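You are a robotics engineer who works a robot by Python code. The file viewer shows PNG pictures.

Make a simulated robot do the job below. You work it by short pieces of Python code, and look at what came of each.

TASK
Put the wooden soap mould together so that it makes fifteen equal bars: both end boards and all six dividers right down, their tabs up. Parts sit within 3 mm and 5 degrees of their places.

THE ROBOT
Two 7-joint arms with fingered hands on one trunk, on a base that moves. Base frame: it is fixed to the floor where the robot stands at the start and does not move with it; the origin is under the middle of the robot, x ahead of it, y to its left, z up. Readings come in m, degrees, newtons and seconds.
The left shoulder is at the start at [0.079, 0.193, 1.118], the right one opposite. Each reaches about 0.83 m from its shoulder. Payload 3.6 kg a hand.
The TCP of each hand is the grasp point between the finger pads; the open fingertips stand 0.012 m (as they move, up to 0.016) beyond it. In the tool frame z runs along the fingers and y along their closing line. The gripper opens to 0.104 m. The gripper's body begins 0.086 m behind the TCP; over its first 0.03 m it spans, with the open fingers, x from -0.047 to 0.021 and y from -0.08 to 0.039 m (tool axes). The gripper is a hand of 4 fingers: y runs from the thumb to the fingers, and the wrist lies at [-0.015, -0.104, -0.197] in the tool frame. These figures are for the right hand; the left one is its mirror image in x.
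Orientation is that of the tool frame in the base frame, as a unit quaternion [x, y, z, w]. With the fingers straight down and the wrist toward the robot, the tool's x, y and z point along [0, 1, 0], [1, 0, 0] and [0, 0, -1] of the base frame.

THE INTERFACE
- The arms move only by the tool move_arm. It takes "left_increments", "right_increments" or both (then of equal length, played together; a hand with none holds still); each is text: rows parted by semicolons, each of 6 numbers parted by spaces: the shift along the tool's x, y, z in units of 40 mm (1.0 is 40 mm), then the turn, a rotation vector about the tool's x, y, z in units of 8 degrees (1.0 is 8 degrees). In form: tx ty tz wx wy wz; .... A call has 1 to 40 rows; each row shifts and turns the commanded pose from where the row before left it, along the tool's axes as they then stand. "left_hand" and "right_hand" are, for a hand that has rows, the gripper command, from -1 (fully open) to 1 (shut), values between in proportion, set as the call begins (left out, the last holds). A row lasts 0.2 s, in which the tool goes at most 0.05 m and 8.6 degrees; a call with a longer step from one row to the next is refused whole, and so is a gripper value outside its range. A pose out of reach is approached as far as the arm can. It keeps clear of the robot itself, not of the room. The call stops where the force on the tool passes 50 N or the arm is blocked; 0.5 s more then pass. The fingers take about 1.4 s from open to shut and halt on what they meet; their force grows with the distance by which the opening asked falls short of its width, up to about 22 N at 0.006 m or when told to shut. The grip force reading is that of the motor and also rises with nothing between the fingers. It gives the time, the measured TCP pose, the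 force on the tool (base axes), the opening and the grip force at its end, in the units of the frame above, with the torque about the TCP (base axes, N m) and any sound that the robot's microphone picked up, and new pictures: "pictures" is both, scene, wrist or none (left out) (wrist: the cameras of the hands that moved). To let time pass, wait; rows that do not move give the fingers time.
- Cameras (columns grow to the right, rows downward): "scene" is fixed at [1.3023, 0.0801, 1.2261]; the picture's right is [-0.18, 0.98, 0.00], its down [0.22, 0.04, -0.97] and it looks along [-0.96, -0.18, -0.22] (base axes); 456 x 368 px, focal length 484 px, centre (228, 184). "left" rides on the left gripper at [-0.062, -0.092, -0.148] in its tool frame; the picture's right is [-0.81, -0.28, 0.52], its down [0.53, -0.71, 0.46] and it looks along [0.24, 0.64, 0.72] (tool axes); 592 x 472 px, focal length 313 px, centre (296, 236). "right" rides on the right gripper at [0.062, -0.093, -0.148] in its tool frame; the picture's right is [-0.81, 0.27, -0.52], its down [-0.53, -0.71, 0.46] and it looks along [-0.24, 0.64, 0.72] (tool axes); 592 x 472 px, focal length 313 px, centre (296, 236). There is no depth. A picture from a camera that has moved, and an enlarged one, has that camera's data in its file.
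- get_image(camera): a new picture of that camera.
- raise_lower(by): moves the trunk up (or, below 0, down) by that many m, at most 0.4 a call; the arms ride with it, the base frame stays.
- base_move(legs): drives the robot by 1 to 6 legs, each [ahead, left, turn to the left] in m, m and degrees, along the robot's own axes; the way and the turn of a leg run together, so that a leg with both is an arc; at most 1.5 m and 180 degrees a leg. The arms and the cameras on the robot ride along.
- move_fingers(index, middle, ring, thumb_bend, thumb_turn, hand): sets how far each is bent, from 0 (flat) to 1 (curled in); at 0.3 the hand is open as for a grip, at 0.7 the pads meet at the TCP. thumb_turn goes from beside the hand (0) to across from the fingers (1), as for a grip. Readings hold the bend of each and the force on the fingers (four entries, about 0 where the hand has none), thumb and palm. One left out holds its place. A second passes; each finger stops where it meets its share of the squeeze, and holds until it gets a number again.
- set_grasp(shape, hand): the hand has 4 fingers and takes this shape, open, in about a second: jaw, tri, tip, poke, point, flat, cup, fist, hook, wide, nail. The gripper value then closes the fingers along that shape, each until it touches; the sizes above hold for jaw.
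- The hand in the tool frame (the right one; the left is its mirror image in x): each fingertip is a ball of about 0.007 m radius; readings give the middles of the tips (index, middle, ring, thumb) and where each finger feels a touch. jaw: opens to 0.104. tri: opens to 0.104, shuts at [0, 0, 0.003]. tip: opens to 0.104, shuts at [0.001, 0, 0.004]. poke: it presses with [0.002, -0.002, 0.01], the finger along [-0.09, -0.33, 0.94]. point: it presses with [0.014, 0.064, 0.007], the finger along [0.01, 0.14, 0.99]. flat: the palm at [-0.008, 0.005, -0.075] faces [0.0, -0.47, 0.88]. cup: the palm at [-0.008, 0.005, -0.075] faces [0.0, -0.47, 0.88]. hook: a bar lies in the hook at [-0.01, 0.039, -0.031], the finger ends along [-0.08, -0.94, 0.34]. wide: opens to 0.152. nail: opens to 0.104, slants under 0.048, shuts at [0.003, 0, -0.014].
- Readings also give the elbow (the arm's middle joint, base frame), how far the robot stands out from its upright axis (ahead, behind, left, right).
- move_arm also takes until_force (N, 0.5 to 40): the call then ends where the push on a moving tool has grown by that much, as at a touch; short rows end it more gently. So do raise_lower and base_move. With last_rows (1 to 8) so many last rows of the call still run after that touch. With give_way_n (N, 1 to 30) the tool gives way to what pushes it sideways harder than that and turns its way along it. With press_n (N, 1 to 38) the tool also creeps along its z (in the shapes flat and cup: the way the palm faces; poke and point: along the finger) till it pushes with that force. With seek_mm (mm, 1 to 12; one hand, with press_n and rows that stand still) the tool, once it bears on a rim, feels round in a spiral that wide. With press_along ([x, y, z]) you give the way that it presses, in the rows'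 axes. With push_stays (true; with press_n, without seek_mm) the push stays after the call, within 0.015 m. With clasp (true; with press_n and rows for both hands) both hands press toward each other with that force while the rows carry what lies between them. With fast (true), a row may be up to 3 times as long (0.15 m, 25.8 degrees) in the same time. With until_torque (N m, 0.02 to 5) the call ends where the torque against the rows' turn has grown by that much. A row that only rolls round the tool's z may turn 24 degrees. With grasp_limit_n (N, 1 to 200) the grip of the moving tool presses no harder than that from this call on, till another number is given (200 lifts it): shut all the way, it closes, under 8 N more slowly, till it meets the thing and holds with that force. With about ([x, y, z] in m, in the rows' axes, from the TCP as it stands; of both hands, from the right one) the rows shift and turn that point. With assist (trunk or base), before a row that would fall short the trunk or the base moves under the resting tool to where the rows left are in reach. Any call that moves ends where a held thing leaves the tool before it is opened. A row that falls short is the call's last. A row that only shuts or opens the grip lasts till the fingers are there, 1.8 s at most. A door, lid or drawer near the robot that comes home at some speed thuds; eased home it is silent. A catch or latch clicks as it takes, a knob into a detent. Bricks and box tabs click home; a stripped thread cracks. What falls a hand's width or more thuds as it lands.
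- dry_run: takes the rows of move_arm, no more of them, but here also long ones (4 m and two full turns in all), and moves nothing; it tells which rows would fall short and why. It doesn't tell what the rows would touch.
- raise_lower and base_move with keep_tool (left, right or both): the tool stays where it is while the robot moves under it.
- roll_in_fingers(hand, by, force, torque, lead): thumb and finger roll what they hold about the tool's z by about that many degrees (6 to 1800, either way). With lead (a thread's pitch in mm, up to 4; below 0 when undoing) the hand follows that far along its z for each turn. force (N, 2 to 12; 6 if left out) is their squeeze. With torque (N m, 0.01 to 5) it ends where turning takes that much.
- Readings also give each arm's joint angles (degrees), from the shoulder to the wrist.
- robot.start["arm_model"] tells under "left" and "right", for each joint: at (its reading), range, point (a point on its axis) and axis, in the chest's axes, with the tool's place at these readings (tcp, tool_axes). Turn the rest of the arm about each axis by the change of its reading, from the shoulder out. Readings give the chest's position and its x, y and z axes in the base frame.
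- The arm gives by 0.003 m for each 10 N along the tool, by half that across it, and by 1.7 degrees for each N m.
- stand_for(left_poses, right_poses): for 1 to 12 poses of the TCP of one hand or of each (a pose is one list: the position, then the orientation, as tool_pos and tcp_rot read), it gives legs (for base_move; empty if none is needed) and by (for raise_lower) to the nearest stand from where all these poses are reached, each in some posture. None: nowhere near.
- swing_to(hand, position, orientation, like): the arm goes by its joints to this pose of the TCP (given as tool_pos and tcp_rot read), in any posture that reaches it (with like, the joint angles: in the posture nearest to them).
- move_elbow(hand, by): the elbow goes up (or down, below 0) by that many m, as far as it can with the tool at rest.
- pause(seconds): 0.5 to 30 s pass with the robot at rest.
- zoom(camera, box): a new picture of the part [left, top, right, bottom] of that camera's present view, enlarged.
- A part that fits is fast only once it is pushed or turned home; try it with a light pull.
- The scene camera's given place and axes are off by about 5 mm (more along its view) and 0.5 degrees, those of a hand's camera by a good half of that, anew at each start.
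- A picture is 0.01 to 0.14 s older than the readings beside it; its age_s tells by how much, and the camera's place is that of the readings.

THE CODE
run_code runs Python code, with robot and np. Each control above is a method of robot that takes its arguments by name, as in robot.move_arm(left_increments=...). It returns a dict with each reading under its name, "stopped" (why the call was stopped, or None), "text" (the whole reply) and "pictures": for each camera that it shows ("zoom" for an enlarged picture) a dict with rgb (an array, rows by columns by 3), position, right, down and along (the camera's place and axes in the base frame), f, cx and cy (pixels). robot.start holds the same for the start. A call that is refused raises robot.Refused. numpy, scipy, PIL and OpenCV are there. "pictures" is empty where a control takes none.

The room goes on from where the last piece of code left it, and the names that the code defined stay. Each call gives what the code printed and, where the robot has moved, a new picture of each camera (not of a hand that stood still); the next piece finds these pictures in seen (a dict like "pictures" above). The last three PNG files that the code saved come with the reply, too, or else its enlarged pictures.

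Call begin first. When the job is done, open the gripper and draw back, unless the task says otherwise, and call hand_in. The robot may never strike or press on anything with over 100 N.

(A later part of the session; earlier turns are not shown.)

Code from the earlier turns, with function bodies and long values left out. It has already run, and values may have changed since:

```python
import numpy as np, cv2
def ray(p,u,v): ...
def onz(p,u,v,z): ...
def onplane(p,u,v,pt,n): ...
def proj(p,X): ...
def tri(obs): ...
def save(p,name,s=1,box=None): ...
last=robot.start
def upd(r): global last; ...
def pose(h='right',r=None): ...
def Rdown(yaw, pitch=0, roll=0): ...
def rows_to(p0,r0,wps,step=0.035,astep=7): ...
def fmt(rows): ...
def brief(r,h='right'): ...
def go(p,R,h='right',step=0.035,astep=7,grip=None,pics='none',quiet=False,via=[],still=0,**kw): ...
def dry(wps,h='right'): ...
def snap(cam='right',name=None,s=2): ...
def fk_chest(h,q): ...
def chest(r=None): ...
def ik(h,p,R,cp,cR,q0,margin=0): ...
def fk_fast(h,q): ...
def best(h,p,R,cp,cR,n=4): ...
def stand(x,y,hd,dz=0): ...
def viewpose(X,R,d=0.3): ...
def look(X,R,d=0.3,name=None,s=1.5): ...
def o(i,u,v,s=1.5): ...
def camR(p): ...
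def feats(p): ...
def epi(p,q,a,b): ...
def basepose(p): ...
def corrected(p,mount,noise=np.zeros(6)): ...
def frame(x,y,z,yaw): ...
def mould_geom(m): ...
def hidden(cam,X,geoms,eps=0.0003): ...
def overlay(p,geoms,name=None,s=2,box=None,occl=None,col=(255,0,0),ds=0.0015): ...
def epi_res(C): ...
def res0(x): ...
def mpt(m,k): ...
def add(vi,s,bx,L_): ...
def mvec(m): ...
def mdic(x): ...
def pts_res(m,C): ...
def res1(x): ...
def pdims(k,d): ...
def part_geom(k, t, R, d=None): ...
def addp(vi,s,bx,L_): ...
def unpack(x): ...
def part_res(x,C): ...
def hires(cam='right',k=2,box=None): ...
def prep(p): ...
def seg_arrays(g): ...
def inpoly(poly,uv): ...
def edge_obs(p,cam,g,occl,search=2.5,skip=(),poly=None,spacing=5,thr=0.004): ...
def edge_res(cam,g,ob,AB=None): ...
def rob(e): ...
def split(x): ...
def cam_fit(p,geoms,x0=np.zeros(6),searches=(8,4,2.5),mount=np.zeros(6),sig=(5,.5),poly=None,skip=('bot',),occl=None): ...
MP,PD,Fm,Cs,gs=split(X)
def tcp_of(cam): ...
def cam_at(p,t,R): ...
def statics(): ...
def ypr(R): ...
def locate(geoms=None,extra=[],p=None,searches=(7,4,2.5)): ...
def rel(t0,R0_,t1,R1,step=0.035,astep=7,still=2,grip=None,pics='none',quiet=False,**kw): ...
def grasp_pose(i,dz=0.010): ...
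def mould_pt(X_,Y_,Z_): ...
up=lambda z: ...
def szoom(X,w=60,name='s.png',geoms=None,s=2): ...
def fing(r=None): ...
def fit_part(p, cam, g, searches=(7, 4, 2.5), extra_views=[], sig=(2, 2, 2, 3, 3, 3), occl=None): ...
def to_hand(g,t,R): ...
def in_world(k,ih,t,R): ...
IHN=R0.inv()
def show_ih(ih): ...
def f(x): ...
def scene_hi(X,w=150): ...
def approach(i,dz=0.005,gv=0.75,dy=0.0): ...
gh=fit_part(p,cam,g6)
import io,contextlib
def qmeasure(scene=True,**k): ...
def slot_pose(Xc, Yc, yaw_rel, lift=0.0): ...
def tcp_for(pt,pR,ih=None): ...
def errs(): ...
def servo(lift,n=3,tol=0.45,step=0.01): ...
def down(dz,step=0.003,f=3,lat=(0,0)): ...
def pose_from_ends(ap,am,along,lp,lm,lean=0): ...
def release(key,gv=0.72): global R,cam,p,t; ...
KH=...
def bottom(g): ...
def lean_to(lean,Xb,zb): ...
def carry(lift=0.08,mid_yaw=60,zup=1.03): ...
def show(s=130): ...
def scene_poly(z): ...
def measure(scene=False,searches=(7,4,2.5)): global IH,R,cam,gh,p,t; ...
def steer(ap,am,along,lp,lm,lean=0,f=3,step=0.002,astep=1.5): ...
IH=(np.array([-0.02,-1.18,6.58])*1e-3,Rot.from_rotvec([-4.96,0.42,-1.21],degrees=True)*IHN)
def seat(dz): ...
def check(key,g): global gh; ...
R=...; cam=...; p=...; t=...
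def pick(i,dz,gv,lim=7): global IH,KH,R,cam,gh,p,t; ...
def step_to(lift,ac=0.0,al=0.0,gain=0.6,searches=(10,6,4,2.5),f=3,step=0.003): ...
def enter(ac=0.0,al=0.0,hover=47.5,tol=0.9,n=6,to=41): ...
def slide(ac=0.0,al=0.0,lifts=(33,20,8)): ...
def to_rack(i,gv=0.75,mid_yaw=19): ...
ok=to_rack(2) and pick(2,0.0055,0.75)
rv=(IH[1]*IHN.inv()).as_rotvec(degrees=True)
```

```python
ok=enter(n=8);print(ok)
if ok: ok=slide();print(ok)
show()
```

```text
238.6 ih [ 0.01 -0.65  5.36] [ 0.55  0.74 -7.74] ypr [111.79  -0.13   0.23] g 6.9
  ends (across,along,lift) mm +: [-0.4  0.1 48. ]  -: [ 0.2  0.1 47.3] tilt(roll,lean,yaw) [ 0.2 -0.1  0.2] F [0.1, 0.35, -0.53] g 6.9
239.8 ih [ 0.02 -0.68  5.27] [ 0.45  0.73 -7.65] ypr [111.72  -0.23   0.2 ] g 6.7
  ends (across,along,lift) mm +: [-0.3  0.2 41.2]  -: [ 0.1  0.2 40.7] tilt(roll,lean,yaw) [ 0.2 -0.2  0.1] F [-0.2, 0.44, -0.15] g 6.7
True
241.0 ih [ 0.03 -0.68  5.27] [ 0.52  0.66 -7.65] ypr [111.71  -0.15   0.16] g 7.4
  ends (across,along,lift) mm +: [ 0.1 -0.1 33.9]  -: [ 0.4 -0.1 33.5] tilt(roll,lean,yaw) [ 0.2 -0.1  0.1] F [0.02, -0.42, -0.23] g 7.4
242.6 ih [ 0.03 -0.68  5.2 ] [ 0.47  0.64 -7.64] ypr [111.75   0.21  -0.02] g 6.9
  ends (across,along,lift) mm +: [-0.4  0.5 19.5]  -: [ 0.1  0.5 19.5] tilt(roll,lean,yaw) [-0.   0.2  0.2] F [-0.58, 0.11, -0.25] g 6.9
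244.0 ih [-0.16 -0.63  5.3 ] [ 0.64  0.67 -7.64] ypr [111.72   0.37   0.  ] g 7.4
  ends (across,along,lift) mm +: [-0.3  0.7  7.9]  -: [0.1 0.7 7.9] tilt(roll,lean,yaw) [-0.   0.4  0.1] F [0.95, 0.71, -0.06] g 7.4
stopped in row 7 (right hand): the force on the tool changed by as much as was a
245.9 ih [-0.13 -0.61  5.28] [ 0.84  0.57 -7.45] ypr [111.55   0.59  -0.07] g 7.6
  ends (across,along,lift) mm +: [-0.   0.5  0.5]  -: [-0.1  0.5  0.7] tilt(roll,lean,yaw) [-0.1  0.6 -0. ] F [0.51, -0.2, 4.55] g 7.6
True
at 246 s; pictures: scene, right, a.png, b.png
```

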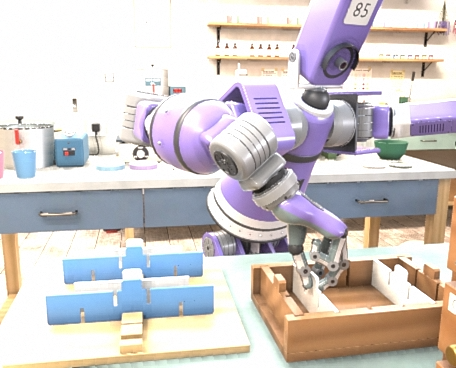

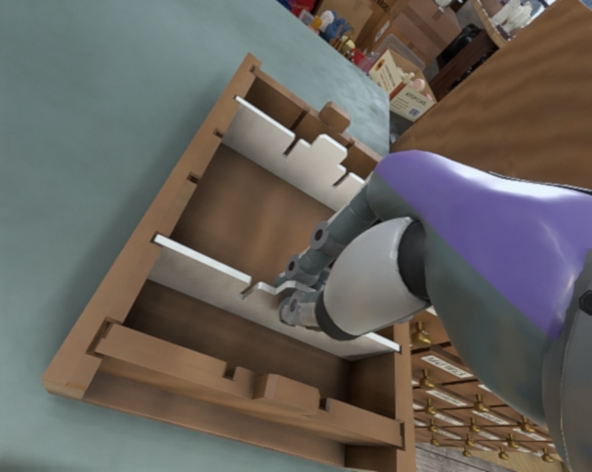

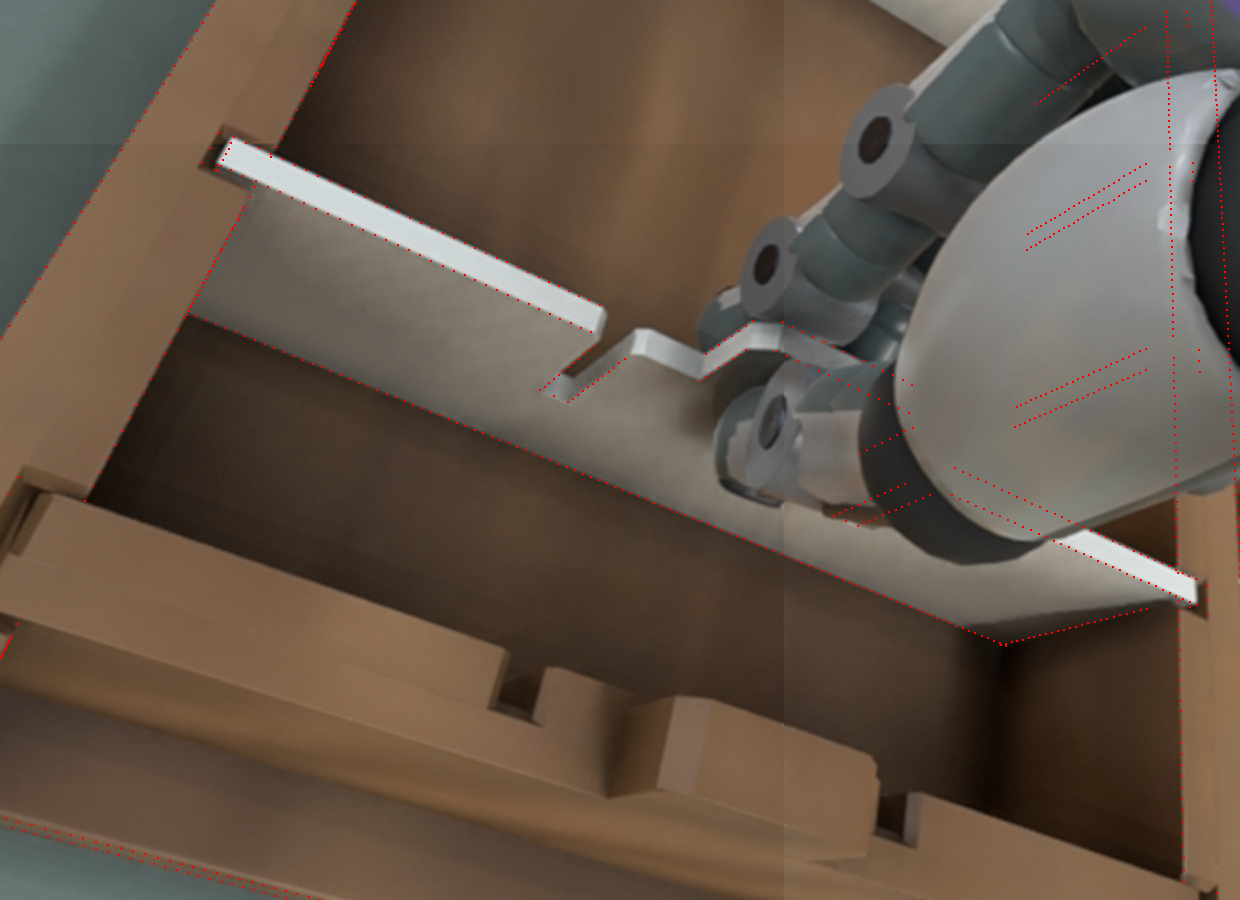

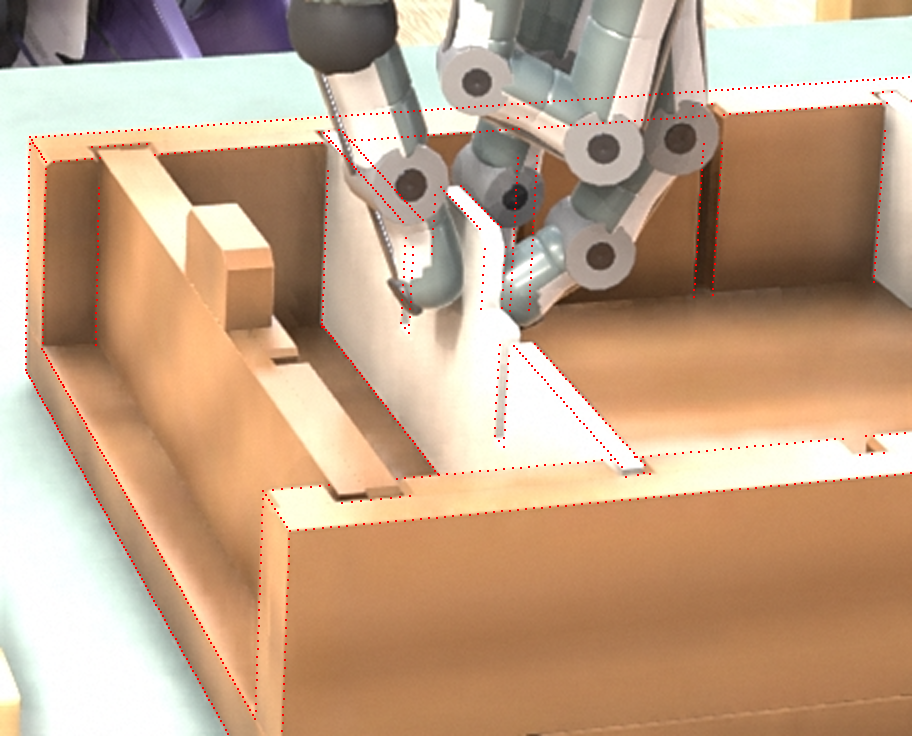

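```python
release('g-')
overlay(cam,statics(),'b.png',1)
ok=to_rack(5,mid_yaw=50) and pick(5,0.0055,0.75,lim=8);print(ok)
overlay(cam,[gh],'a.png',1.5,(100,350,900,900))
```

```text
t 247.6 right p [0.6402 0.088  0.9449] ypr [103.9   -0.34  -0.97] F [-0.1, 1.3, 0.1] M [0.02, 0.01, 0.02] w 0.0158 g 0.0 stop None
   tips [[0.0075, 0.0148, 0.004], [-0.0094, 0.0138, 0.0036], [-0.025, -0.0079, -0.0565], [0.0007, -0.0149, 0.0032]] ff [0.1, 0.0, 0.0, 0.0, 0.0, 0.0] {}
t 249.2 right p [0.6405 0.0861 0.9752] ypr [103.9   -0.34  -0.97] F [-0.2, -0.3, 0.3] M [0.01, -0.01, -0.04] w 0.0158 g 0.0 stop None
   mean F None
located [0.6403 0.0869 1.0057] [104.12  -0.34  -0.73] shift [ 0.64  0.38  0.31  0.02 -0.19  0.09]
  part fit [-0.57  0.06  0.08  0.15 -0.64  0.1 ] n 377 med 0.16 sd [0.06 0.09 0.14 0.17 0.07 0.08]
  ends (across,along,lift) mm +: [-0.2  0.7  0.8]  -: [-0.   0.7  0.6] tilt(roll,lean,yaw) [ 0.1 -0.1  0.1] F [0.1, 0.18, 0.08] g 0.1
every row is in reach
right fingertips at the last pose, as now bent (base frame): [[0.713, -0.152, 0.943], [0.717, -0.168, 0.943], [0.703, -0.191, 1.003], [0.687, -0.17, 0.944]]
t 254.1 right p [ 0.7009 -0.1634  1.0178] ypr [19.54 -0.15  0.39] F [-1.1, 1.3, 0.0] M [0.01, 0.0, 0.02] w 0.0145 g 0.0 stop None
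[-1.7, 72.7, 69.5, 95.5, 69.1, -88.5, 10.3]
located [ 0.7021 -0.1651  0.9759] [19.6   0.01 -0.25] shift [-0.66  0.18 -0.8  -0.01 -0.01  0.02]
located [ 0.7007 -0.166   0.971 ] [20.09 -0.09  0.25] shift [-0.01 -0.6  -0.26 -0.01 -0.09  0.02]
err mm [ -0.7775  -0.5224 -27.9209] [[0.0077, 0.0132, 0.0039], [-0.0083, 0.0131, 0.0038], [-0.0254, -0.007, -0.0554], [0.0007, -0.0149, 0.0032]]
t 258.6 right p [ 0.701  -0.1662  0.9431] ypr [19.54 -0.1  -0.35] F [-0.3, -0.5, 0.8] M [-0.02, -0.03, 0.03] w 0.0145 g 0.1 stop None
   mean F [0.06, -0.02, 0.35]
[0.0, 0.1, 0.0, 0.0, 0.1, 0.1]
located [ 0.7016 -0.1661  0.9428] [19.57 -0.1  -0.27] shift [ 0.23 -0.08  0.06  0.05  0.   -0.02]
err mm [-1.1215  0.3     0.2664]
t 260.6 right p [ 0.7011 -0.1662  0.943 ] ypr [19.54 -0.04 -0.25] F [-0.2, -0.6, 0.0] M [0.0, -0.03, 0.01] w 0.0027 g 7.9 stop None
   tips [[0.0092, 0.0068, 0.0033], [-0.0101, 0.0063, 0.0043], [-0.0242, -0.0046, -0.0638], [0.0008, -0.0091, 0.0015]] ff [2.8, 3.7, 0.1, 0.1, 6.4, 0.1] {'right_touch': [[0.0088, 0.0006, 0.0039], [-0.0074, -0.0006, 0.0044], None, [-0.0002, -0.0026, 0.0022]]}
260.6 ih [ 0.91 -1.11  4.16] [-0.78  0.51  1.29] ypr [18.26 -0.84  0.27] g 7.9
t 262.2 right p [ 0.7029 -0.1671  0.9594] ypr [19.54 -0.04 -0.25] F [-0.4, 0.3, -0.3] M [0.0, -0.02, -0.01] w 0.0018 g 7.8 stop None
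   mean F [-0.17, -0.15, -0.44]
262.2 ih [0.97 0.29 4.3 ] [3.51 1.93 2.48] ypr [17.11  3.56  1.62] g 7.8
263.7 ih [ 0.94 -1.23  4.9 ] [3.12 2.31 3.4 ] ypr [16.21  3.17  1.97] g 8.4
   tips [[0.0092, 0.0068, 0.0033], [-0.0086, 0.0053, 0.0045], [-0.0249, -0.0041, -0.0667], [0.0008, -0.0091, 0.0015]] ff [3.2, 3.5, 0.0, 0.0, 6.7, 0.1] {'right_touch': [[0.0085, 0.0007, 0.0029], [-0.009, 0.0007, 0.0029], None, [0.0004, -0.0039, 0.0033]]}
True
at 264 s; pictures: scene, right, b.png, a.png
```

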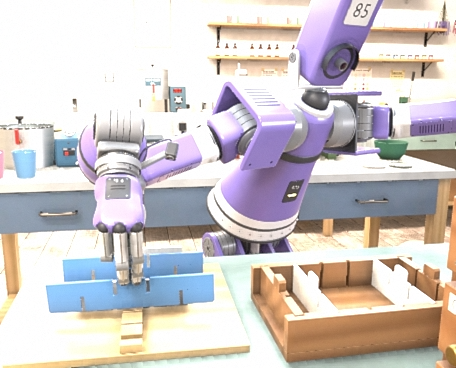

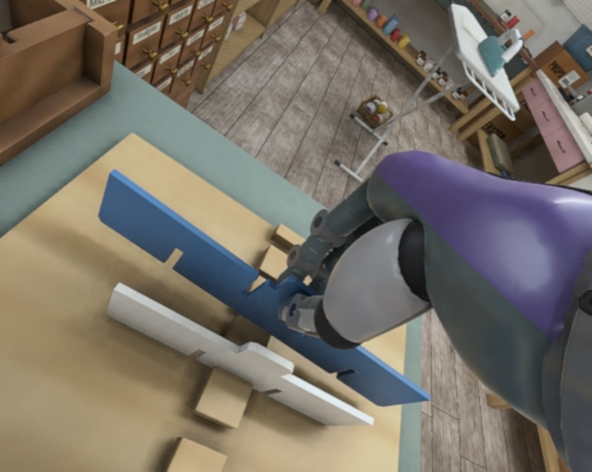

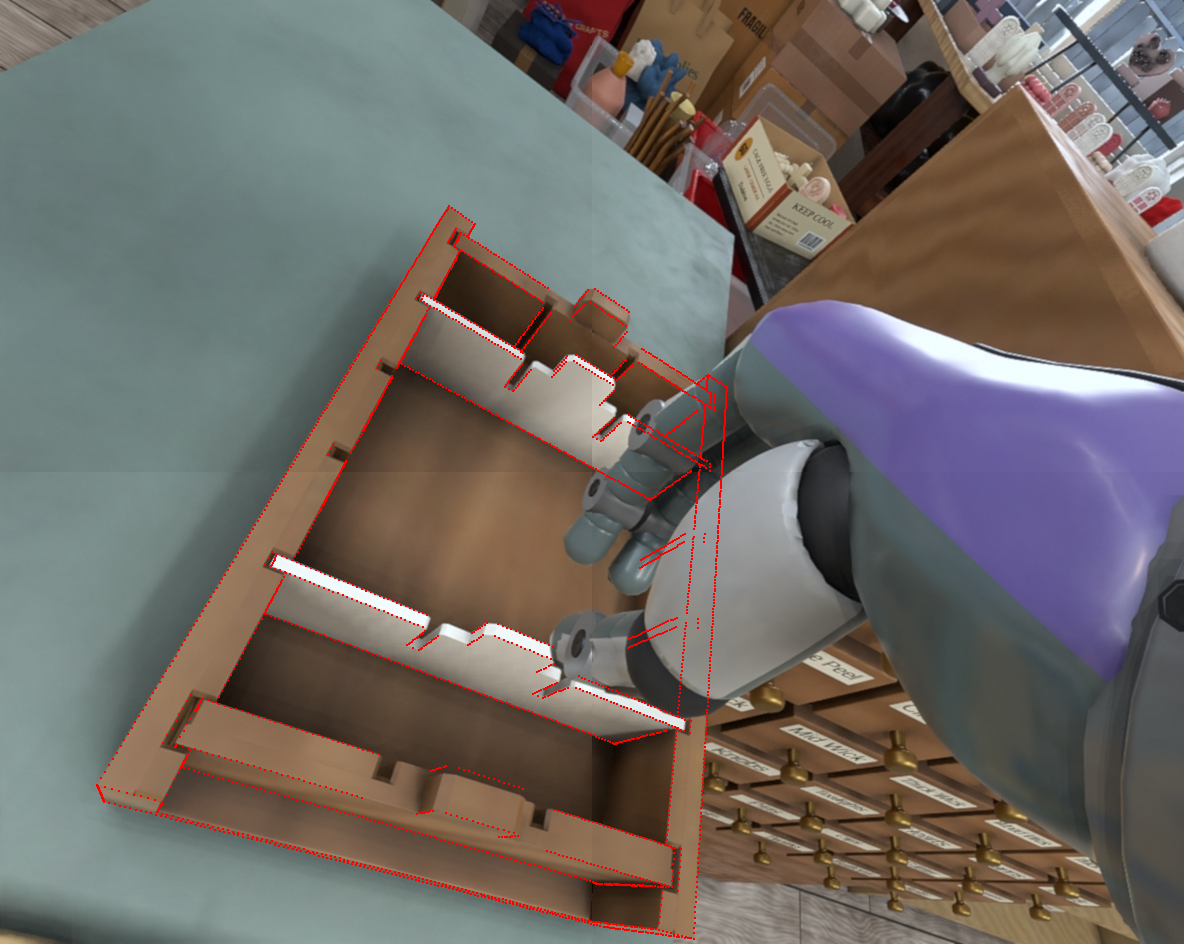

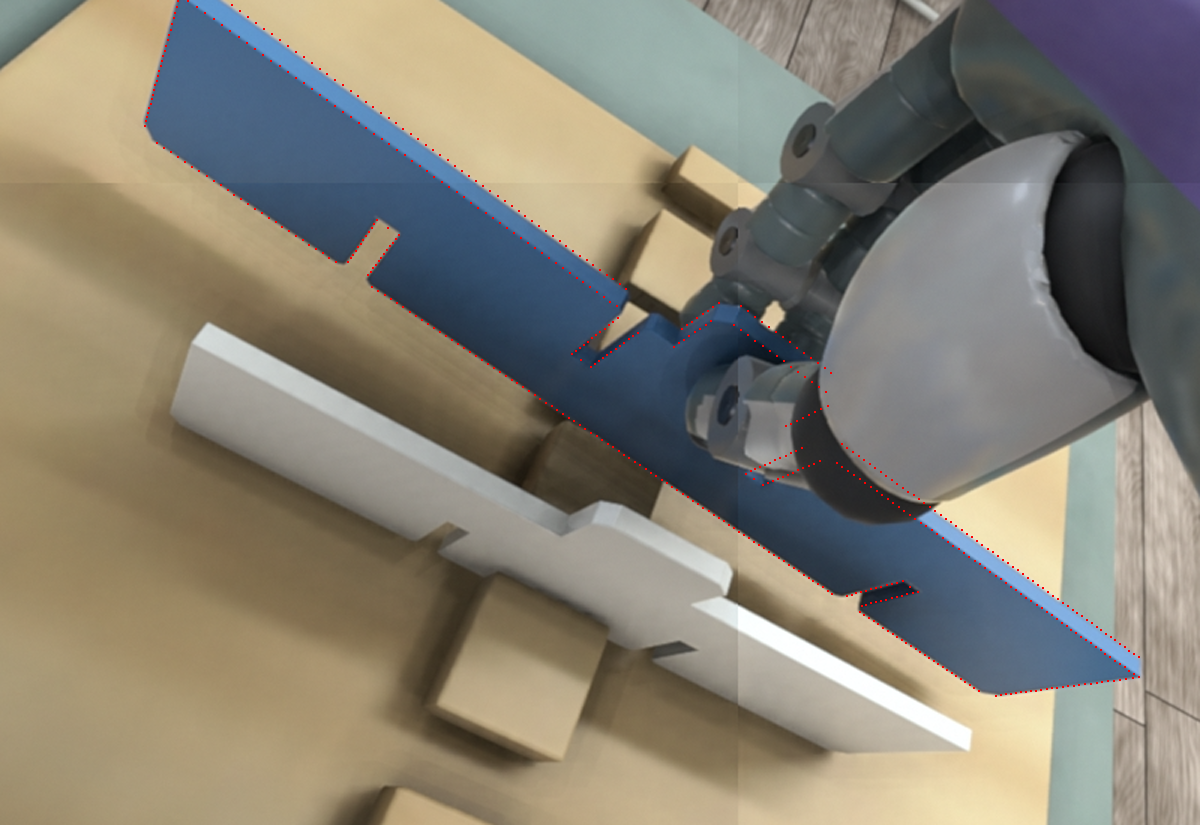

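```python
def measure(scene=False,searches=(7,4,2.5)):
    global IH,gh,p,cam,t,R
    p,cam,t,R=locate(extra=[in_world(KH,IH,*pose())])
    ex=[]
    if scene:
        zs=scene_hi(in_world(KH,IH,t,R)['t']+up(-.02),200 if KH=='b' else 170);ex=[(zs,zs,scene_poly(zs))]
    gh=fit_part(p,cam,in_world(KH,IH,t,R),searches=searches,extra_views=ex);IH=to_hand(gh,t,R);show_ih(IH)
def showb():
    overlay(cam,[gh]+statics(),'a.png',1.5,(100,250,950,850))
    z=szoom(gh['t']+up(-.02),200,None);overlay(z,[gh],'b.png',2.5,occl=statics()+[gh])
SL=(PD['sy'],0,0)
if carry(mid_yaw=19,lift=0.085):
    step_to(58,searches=(14,8,4,2.5),step=0.005)
showb()
```

```text
every row is in reach
right fingertips at the last pose, as now bent (base frame): [[0.643, 0.171, 0.943], [0.65, 0.155, 0.943], [0.643, 0.137, 1.013], [0.633, 0.158, 0.944]]
t 265.5 right p [ 0.7007 -0.1676  1.0291] ypr [19.54 -0.04 -0.25] F [0.6, -0.6, -1.2] M [-0.01, -0.03, 0.03] w 0.0019 g 7.6 stop None
t 269.8 right p [0.6455 0.1609 1.0326] ypr [24.8  -3.14 -1.94] F [0.1, -0.4, -0.5] M [0.0, 0.0, -0.02] w 0.0019 g 8.1 stop None
[-15.0, 117.2, 54.8, 105.0, 73.0, -70.3, 62.4] [0.4742, -0.175, 1.2163]
   tips [[0.0083, 0.0056, 0.0035], [-0.0093, 0.0051, 0.0044], [-0.0249, -0.0038, -0.0659], [0.0008, -0.0091, 0.0015]] ff [2.9, 3.2, 0.1, 0.0, 6.2, 0.1] {'right_touch': [[0.0085, 0.0011, 0.0036], [-0.0082, -0.0001, 0.0035], None, [0.0002, -0.0029, 0.0033]]}
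269.8 ih [ 0.9  -1.48  4.41] [ 3.84 -0.29  5.47] ypr [19.26  0.64 -2.06] g 8.1
  ends (across,along,lift) mm +: [ 6.5 -2.9 83.3]  -: [-2.9 -2.6 91.7] tilt(roll,lean,yaw) [-2.   0.7 -2.3] F [0.21, 0.4, -0.45] g 8.1
271.5 ih [ 0.78 -1.31  4.7 ] [3.69 0.74 2.72] ypr [24.18 -0.18  0.48] g 8.3
  ends (across,along,lift) mm +: [-5.4  0.5 59.1]  -: [ 5.3  0.8 57.1] tilt(roll,lean,yaw) [ 0.5 -0.2  2.6] F [-0.4, -0.09, -0.21] g 8.3
at 272 s; pictures: scene, right, a.png, b.png
```

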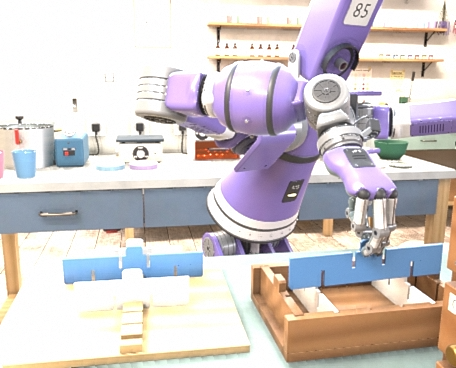

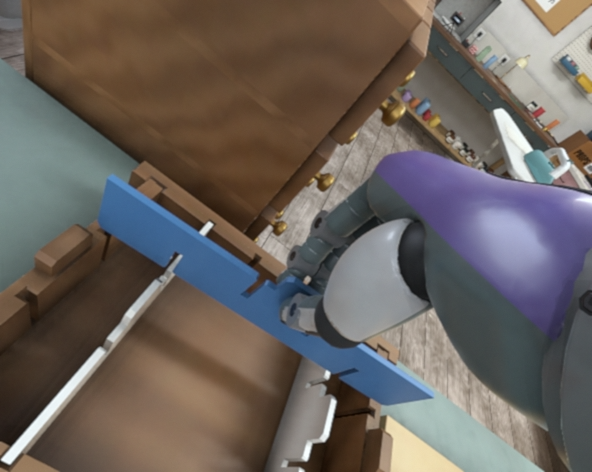

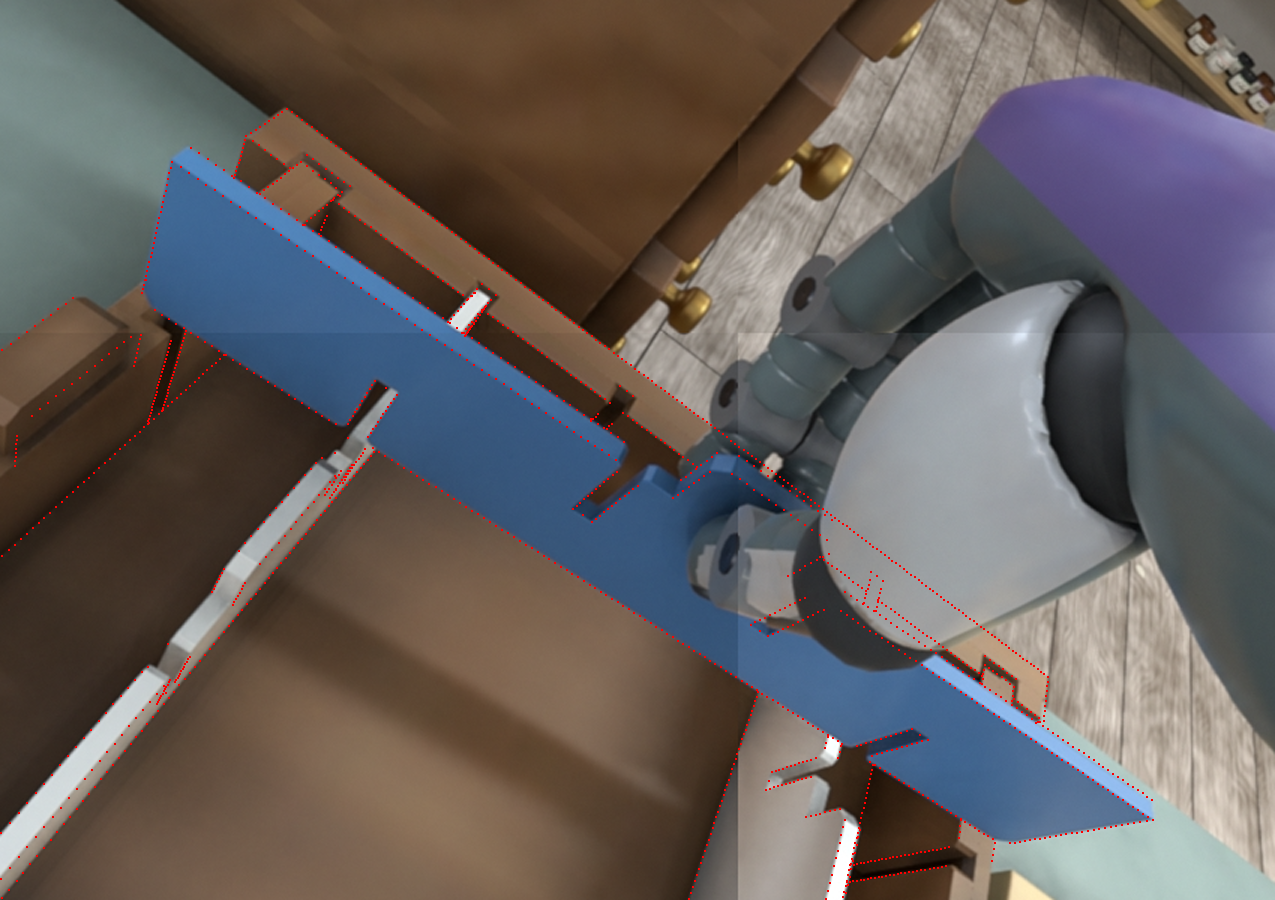

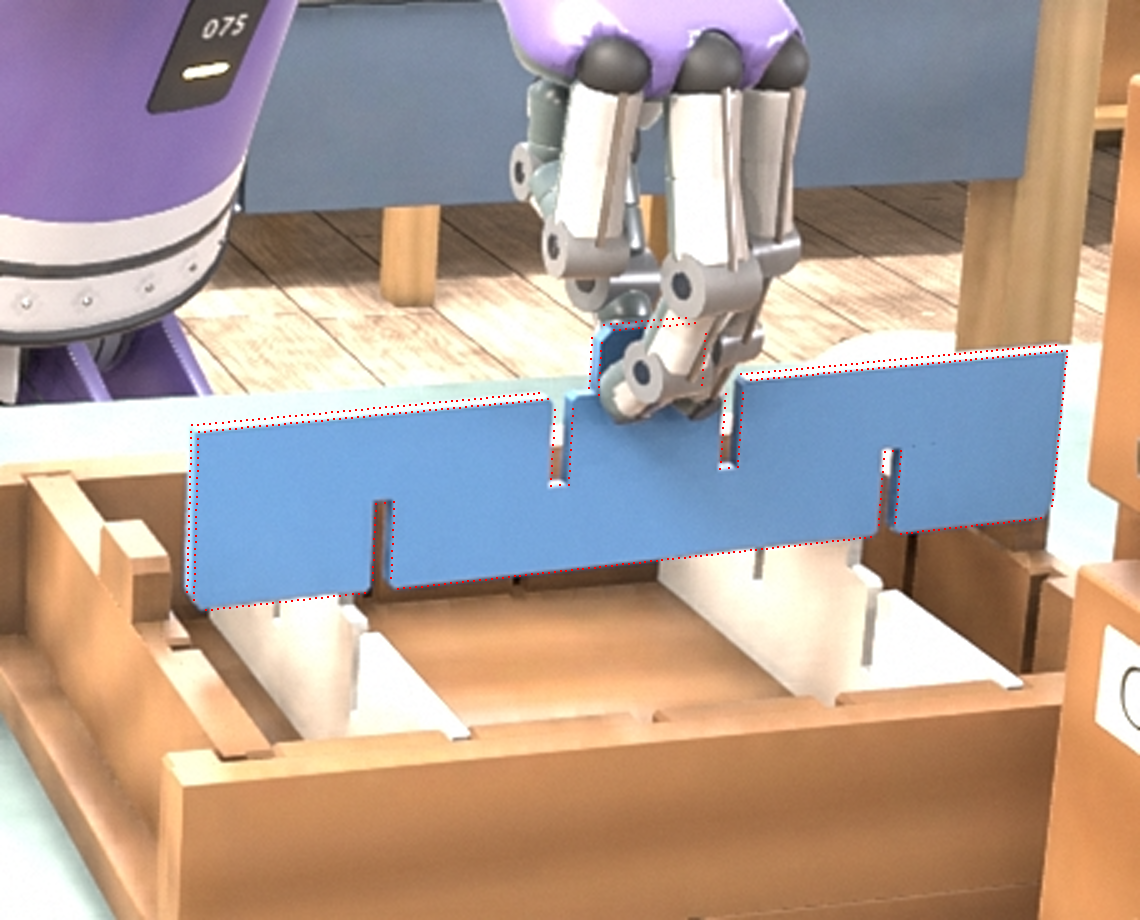

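```python
step_to(51,ac=-0.2,searches=(14,8,4,2.5))
ok=enter(ac=-0.2,n=8,hover=48,tol=1.0);print(ok)
showb()
```

```text
272.9 ih [ 0.81 -1.23  4.77] [3.77 0.84 2.58] ypr [22.06  0.02  0.11] g 8.1
  ends (across,along,lift) mm +: [-1.2  0.4 51.3]  -: [ 0.8  0.4 50.9] tilt(roll,lean,yaw) [0.1 0.  0.5] F [-0.17, -0.24, -0.49] g 8.1
273.9 ih [ 0.81 -1.25  4.36] [ 4.17 -0.34  3.52] ypr [20.57  0.39 -1.02] g 8.0
  ends (across,along,lift) mm +: [ 1.3 -1.5 45.1]  -: [-2.7 -1.4 49.3] tilt(roll,lean,yaw) [-1.   0.4 -1. ] F [0.35, 0.17, 0.07] g 8.0
274.7 ih [ 0.78 -1.22  4.41] [ 4.19 -0.37  3.52] ypr [21.47  0.22 -0.27] g 8.0
  ends (across,along,lift) mm +: [-0.2 -0.3 48.4]  -: [-0.6 -0.3 49.5] tilt(roll,lean,yaw) [-0.3  0.2 -0.1] F [0.07, 0.06, -0.8] g 8.0
275.9 ih [ 0.8  -1.26  4.33] [ 4.09 -0.39  3.38] ypr [21.59  0.12 -0.3 ] g 8.0
  ends (across,along,lift) mm +: [-0.2 -0.3 40. ]  -: [-0.2 -0.3 41.2] tilt(roll,lean,yaw) [-0.3  0.1  0. ] F [0.19, 0.1, -0.48] g 8.0
True
at 276 s; pictures: scene, right, a.png, b.png
```

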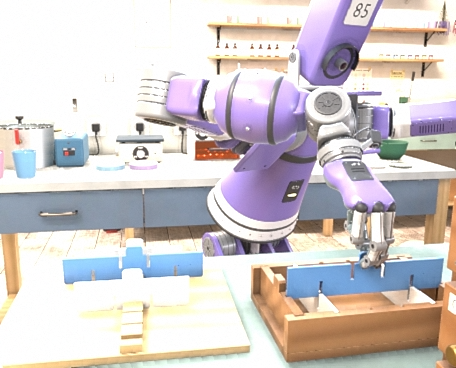

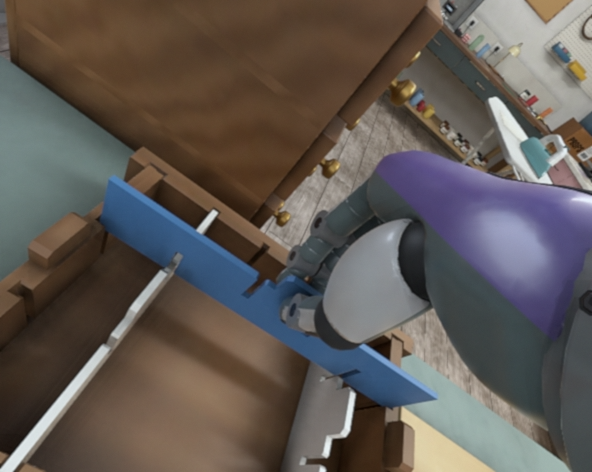

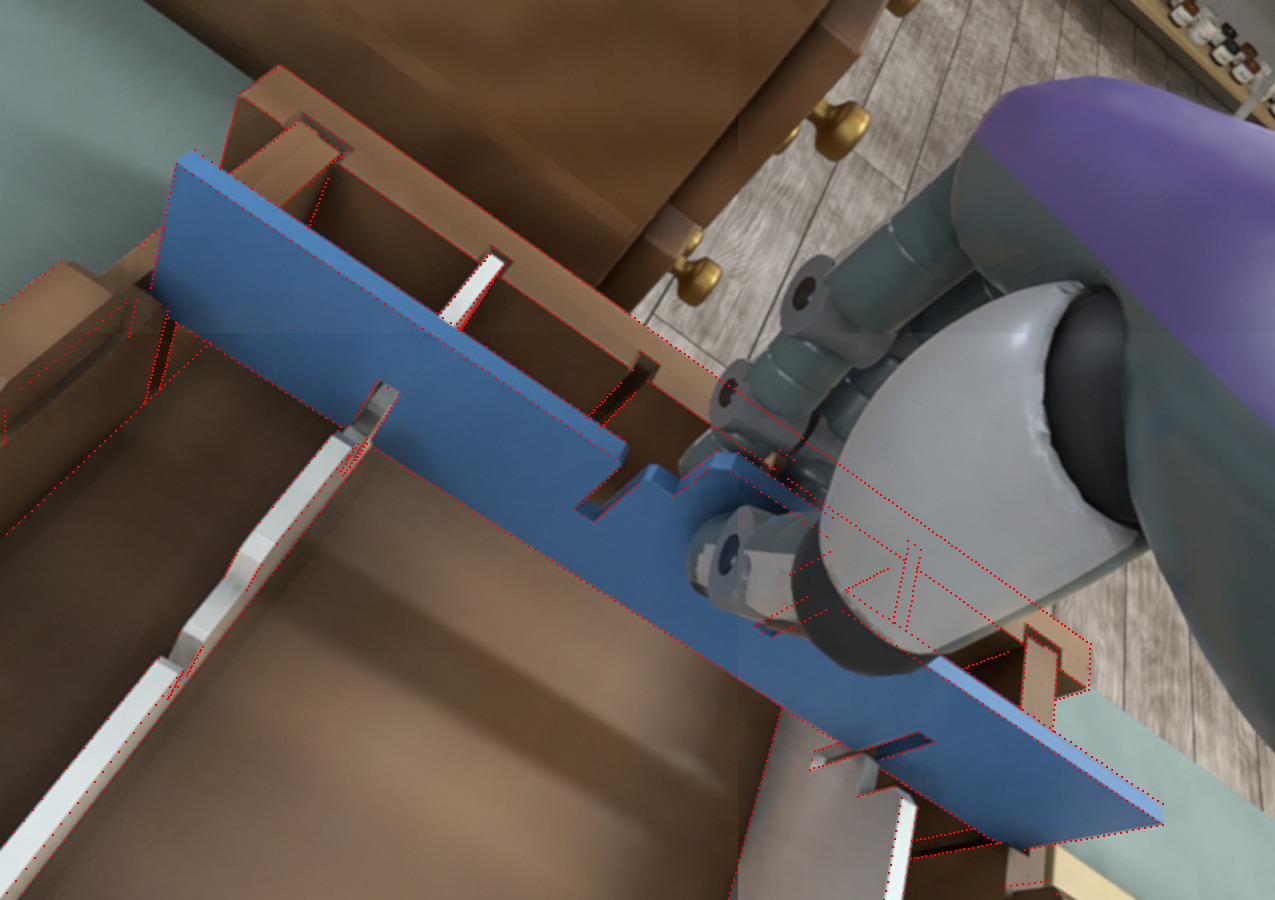

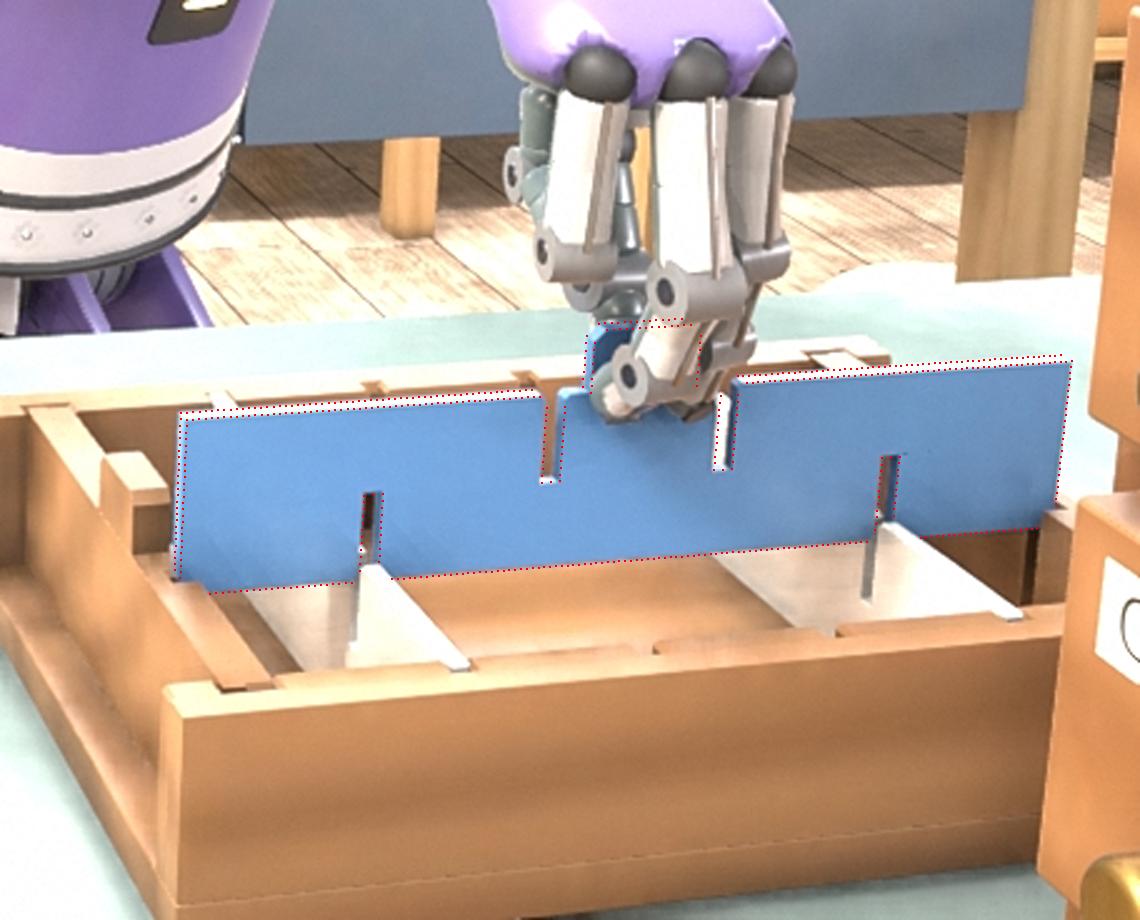

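```python
ok=slide(ac=-0.2,lifts=(33,25,18,8));print(ok)
showb()
```

```text
277.1 ih [ 0.8  -1.19  4.35] [ 3.01 -0.66  3.37] ypr [21.61 -1.13 -0.06] g 7.8
  ends (across,along,lift) mm +: [-0.1 -0.3 32.6]  -: [ 0.1 -0.3 32.8] tilt(roll,lean,yaw) [-0.1 -1.1  0. ] F [0.15, 0.36, -0.37] g 7.8
278.3 ih [ 0.82 -1.21  4.36] [ 3.72 -0.74  3.4 ] ypr [21.59  0.18 -0.07] g 7.9
  ends (across,along,lift) mm +: [-0.2  0.5 25.2]  -: [-0.1  0.5 25.5] tilt(roll,lean,yaw) [-0.1  0.2  0. ] F [-0.06, -0.41, -0.49] g 7.9
279.5 ih [ 0.84 -1.22  4.42] [ 4.72 -0.43  3.43] ypr [21.55  1.11  0.2 ] g 8.3
  ends (across,along,lift) mm +: [-0.1 -0.  18.3]  -: [-0.2 -0.  17.4] tilt(roll,lean,yaw) [ 0.2  1.1 -0. ] F [0.18, -0.05, -0.61] g 8.3
280.9 ih [ 1.05 -1.19  4.52] [ 4.48 -0.21  3.32] ypr [21.65  0.43  0.34] g 7.9
  ends (across,along,lift) mm +: [-0.1 -0.3  8.9]  -: [ 0.2 -0.3  7.5] tilt(roll,lean,yaw) [0.3 0.4 0.1] F [-0.26, -0.07, -0.18] g 7.9
no stop
282.7 ih [ 1.03 -1.15  4.22] [ 4.01 -0.59  3.37] ypr [21.59 -0.07  0.02] g 8.2
  ends (across,along,lift) mm +: [-0.2 -0.3  0.5]  -: [-0.1 -0.3  0.4] tilt(roll,lean,yaw) [ 0.  -0.1  0. ] F [-0.1, -0.28, 1.45] g 8.2
True
at 283 s; pictures: scene, right, a.png, b.png
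```

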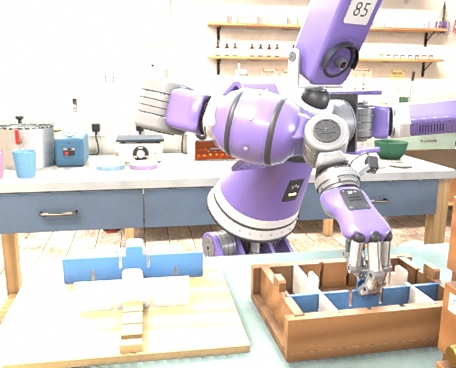

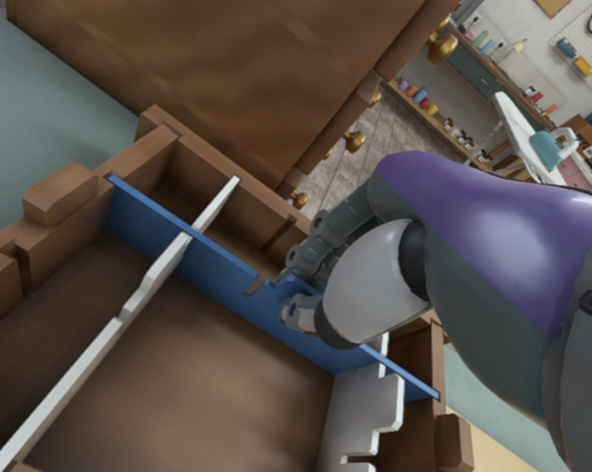

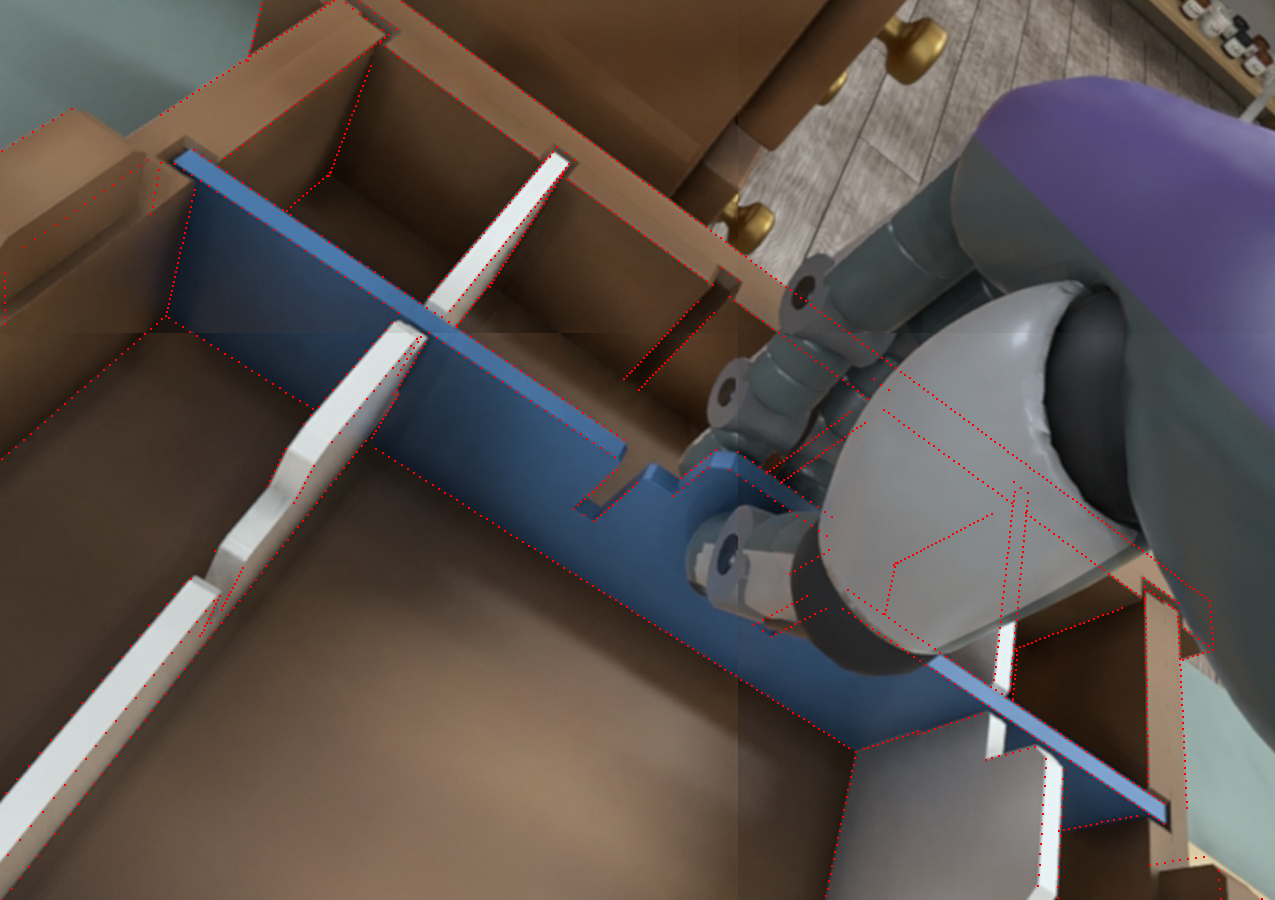

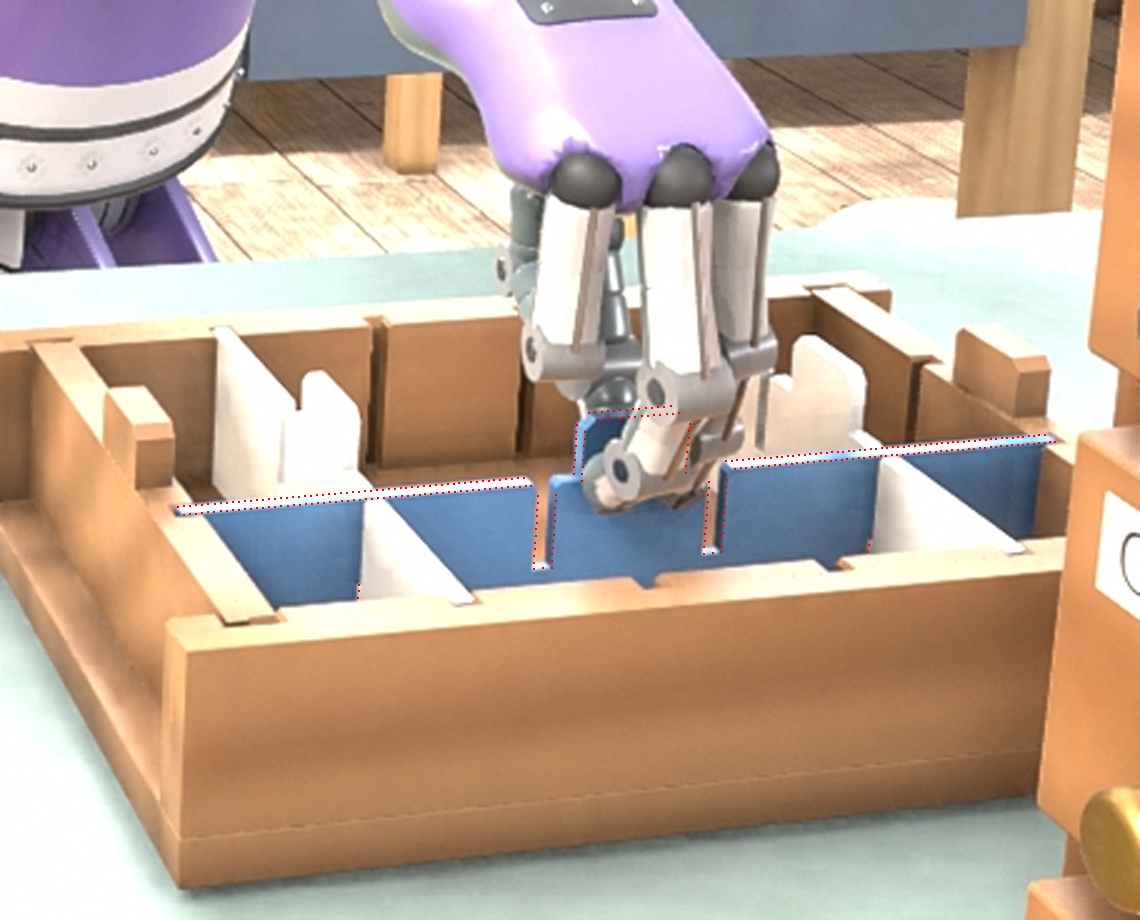

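```python
release('b+')
overlay(cam,statics(),'b.png',1)
ok=to_rack(1,mid_yaw=19) and pick(1,0.0055,0.75,lim=8);print(ok)
overlay(cam,[gh],'a.png',1.5,(100,300,900,900))
```

```text
t 284.5 right p [0.6415 0.1604 0.9437] ypr [24.84 -4.61  0.23] F [-0.7, 0.1, -0.4] M [-0.01, 0.04, 0.04] w 0.0165 g 0.1 stop None
   tips [[0.0097, 0.0137, 0.0041], [-0.0082, 0.014, 0.0043], [-0.0257, -0.0074, -0.0547], [0.0009, -0.0149, 0.0015]] ff [0.1, 0.0, 0.0, 0.1, 0.1, 0.0] {}
t 286.3 right p [0.6418 0.1609 0.9725] ypr [24.84 -4.61  0.23] F [-0.5, 0.7, 0.3] M [-0.01, 0.0, 0.01] w 0.0165 g 0.0 stop None
   mean F None
located [0.6413 0.1602 1.004 ] [24.93 -4.56  0.34] shift [ 0.4  -1.39 -0.56 -0.01 -0.07 -0.03]
  part fit [ 0.03 -0.03  0.02 -0.01  0.04  0.01] n 674 med 0.23 sd [0.03 0.05 0.04 0.03 0.06 0.02]
  ends (across,along,lift) mm +: [-0.2 -0.3  0.5]  -: [-0.1 -0.3  0.4] tilt(roll,lean,yaw) [ 0. -0.  0.] F [-0.13, 0.08, 0.55] g 0.1
every row is in reach
right fingertips at the last pose, as now bent (base frame): [[0.582, -0.201, 0.943], [0.588, -0.217, 0.943], [0.574, -0.24, 1.003], [0.557, -0.218, 0.946]]
t 291.0 right p [ 0.5719 -0.2142  1.0164] ypr [20.04  0.09 -0.07] F [-0.1, 0.9, 0.2] M [-0.01, 0.0, 0.02] w 0.0131 g 0.1 stop None
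[-12.9, 53.4, 93.1, 119.4, 75.0, -101.6, 9.7]
located [ 0.5681 -0.2126  0.9751] [19.49 -0.03  0.32] shift [-0.13 -0.03 -0.47 -0.02  0.07  0.04]
located [ 0.5694 -0.2117  0.9713] [19.49 -0.04  0.31] shift [-0.05  0.51  0.57  0.05  0.04 -0.  ]
err mm [  0.2048   0.507  -28.2687] [[0.008, 0.0129, 0.0044], [-0.0083, 0.0139, 0.0038], [-0.025, -0.0078, -0.0547], [0.0006, -0.015, 0.0029]]
t 295.4 right p [ 0.5687 -0.2135  0.9435] ypr [19.95  0.03 -0.16] F [0.4, -0.1, 1.0] M [-0.03, 0.05, 0.0] w 0.0131 g 0.0 stop None
   mean F [0.14, 0.13, 0.04]
[0.1, 0.1, 0.1, 0.1, 0.0, 0.0]
located [ 0.5692 -0.2126  0.9435] [19.95  0.06 -0.17] shift [ 0.31  0.96 -0.43  0.02  0.02 -0.01]
err mm [-0.5959  0.0091 -0.4276]
t 297.4 right p [ 0.5688 -0.2135  0.9434] ypr [19.95  0.03 -0.16] F [0.1, 0.1, 0.5] M [0.03, -0.02, -0.03] w 0.0012 g 7.5 stop None
   tips [[0.0092, 0.0066, 0.0039], [-0.0091, 0.007, 0.0039], [-0.0248, -0.0061, -0.0645], [0.0001, -0.0084, 0.0022]] ff [4.4, 3.3, 0.1, 0.0, 7.2, 0.0] {'right_touch': [[0.0085, 0.0007, 0.0033], [-0.0089, 0.0021, 0.0035], None, [0.0, -0.0021, 0.0018]]}
297.4 ih [ 0.39 -0.07  5.16] [ 0.1   0.04 -1.13] ypr [21.06  0.16 -0.13] g 7.5
t 299.0 right p [ 0.5686 -0.2137  0.9608] ypr [19.95  0.03 -0.16] F [0.7, -1.0, -0.3] M [-0.02, 0.01, 0.0] w 0.0002 g 8.2 stop None
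   mean F [-0.02, -0.45, -0.2]
299.0 ih [0.28 0.22 5.93] [ 0.98 -0.09 -1.54] ypr [21.45  1.08 -0.23] g 8.2
300.5 ih [0.42 0.18 5.66] [ 0.79  0.42 -1.01] ypr [20.95  0.89  0.25] g 7.5
   tips [[0.0101, 0.0067, 0.0042], [-0.0091, 0.007, 0.0039], [-0.0254, -0.0043, -0.0662], [0.0002, -0.0076, 0.0028]] ff [4.1, 3.4, 0.1, 0.0, 7.6, 0.1] {'right_touch': [[0.0086, 0.0015, 0.0042], [-0.0085, 0.0018, 0.0045], None, [-0.0001, -0.002, 0.0025]]}
True
at 301 s; pictures: scene, right, b.png, a.png
```

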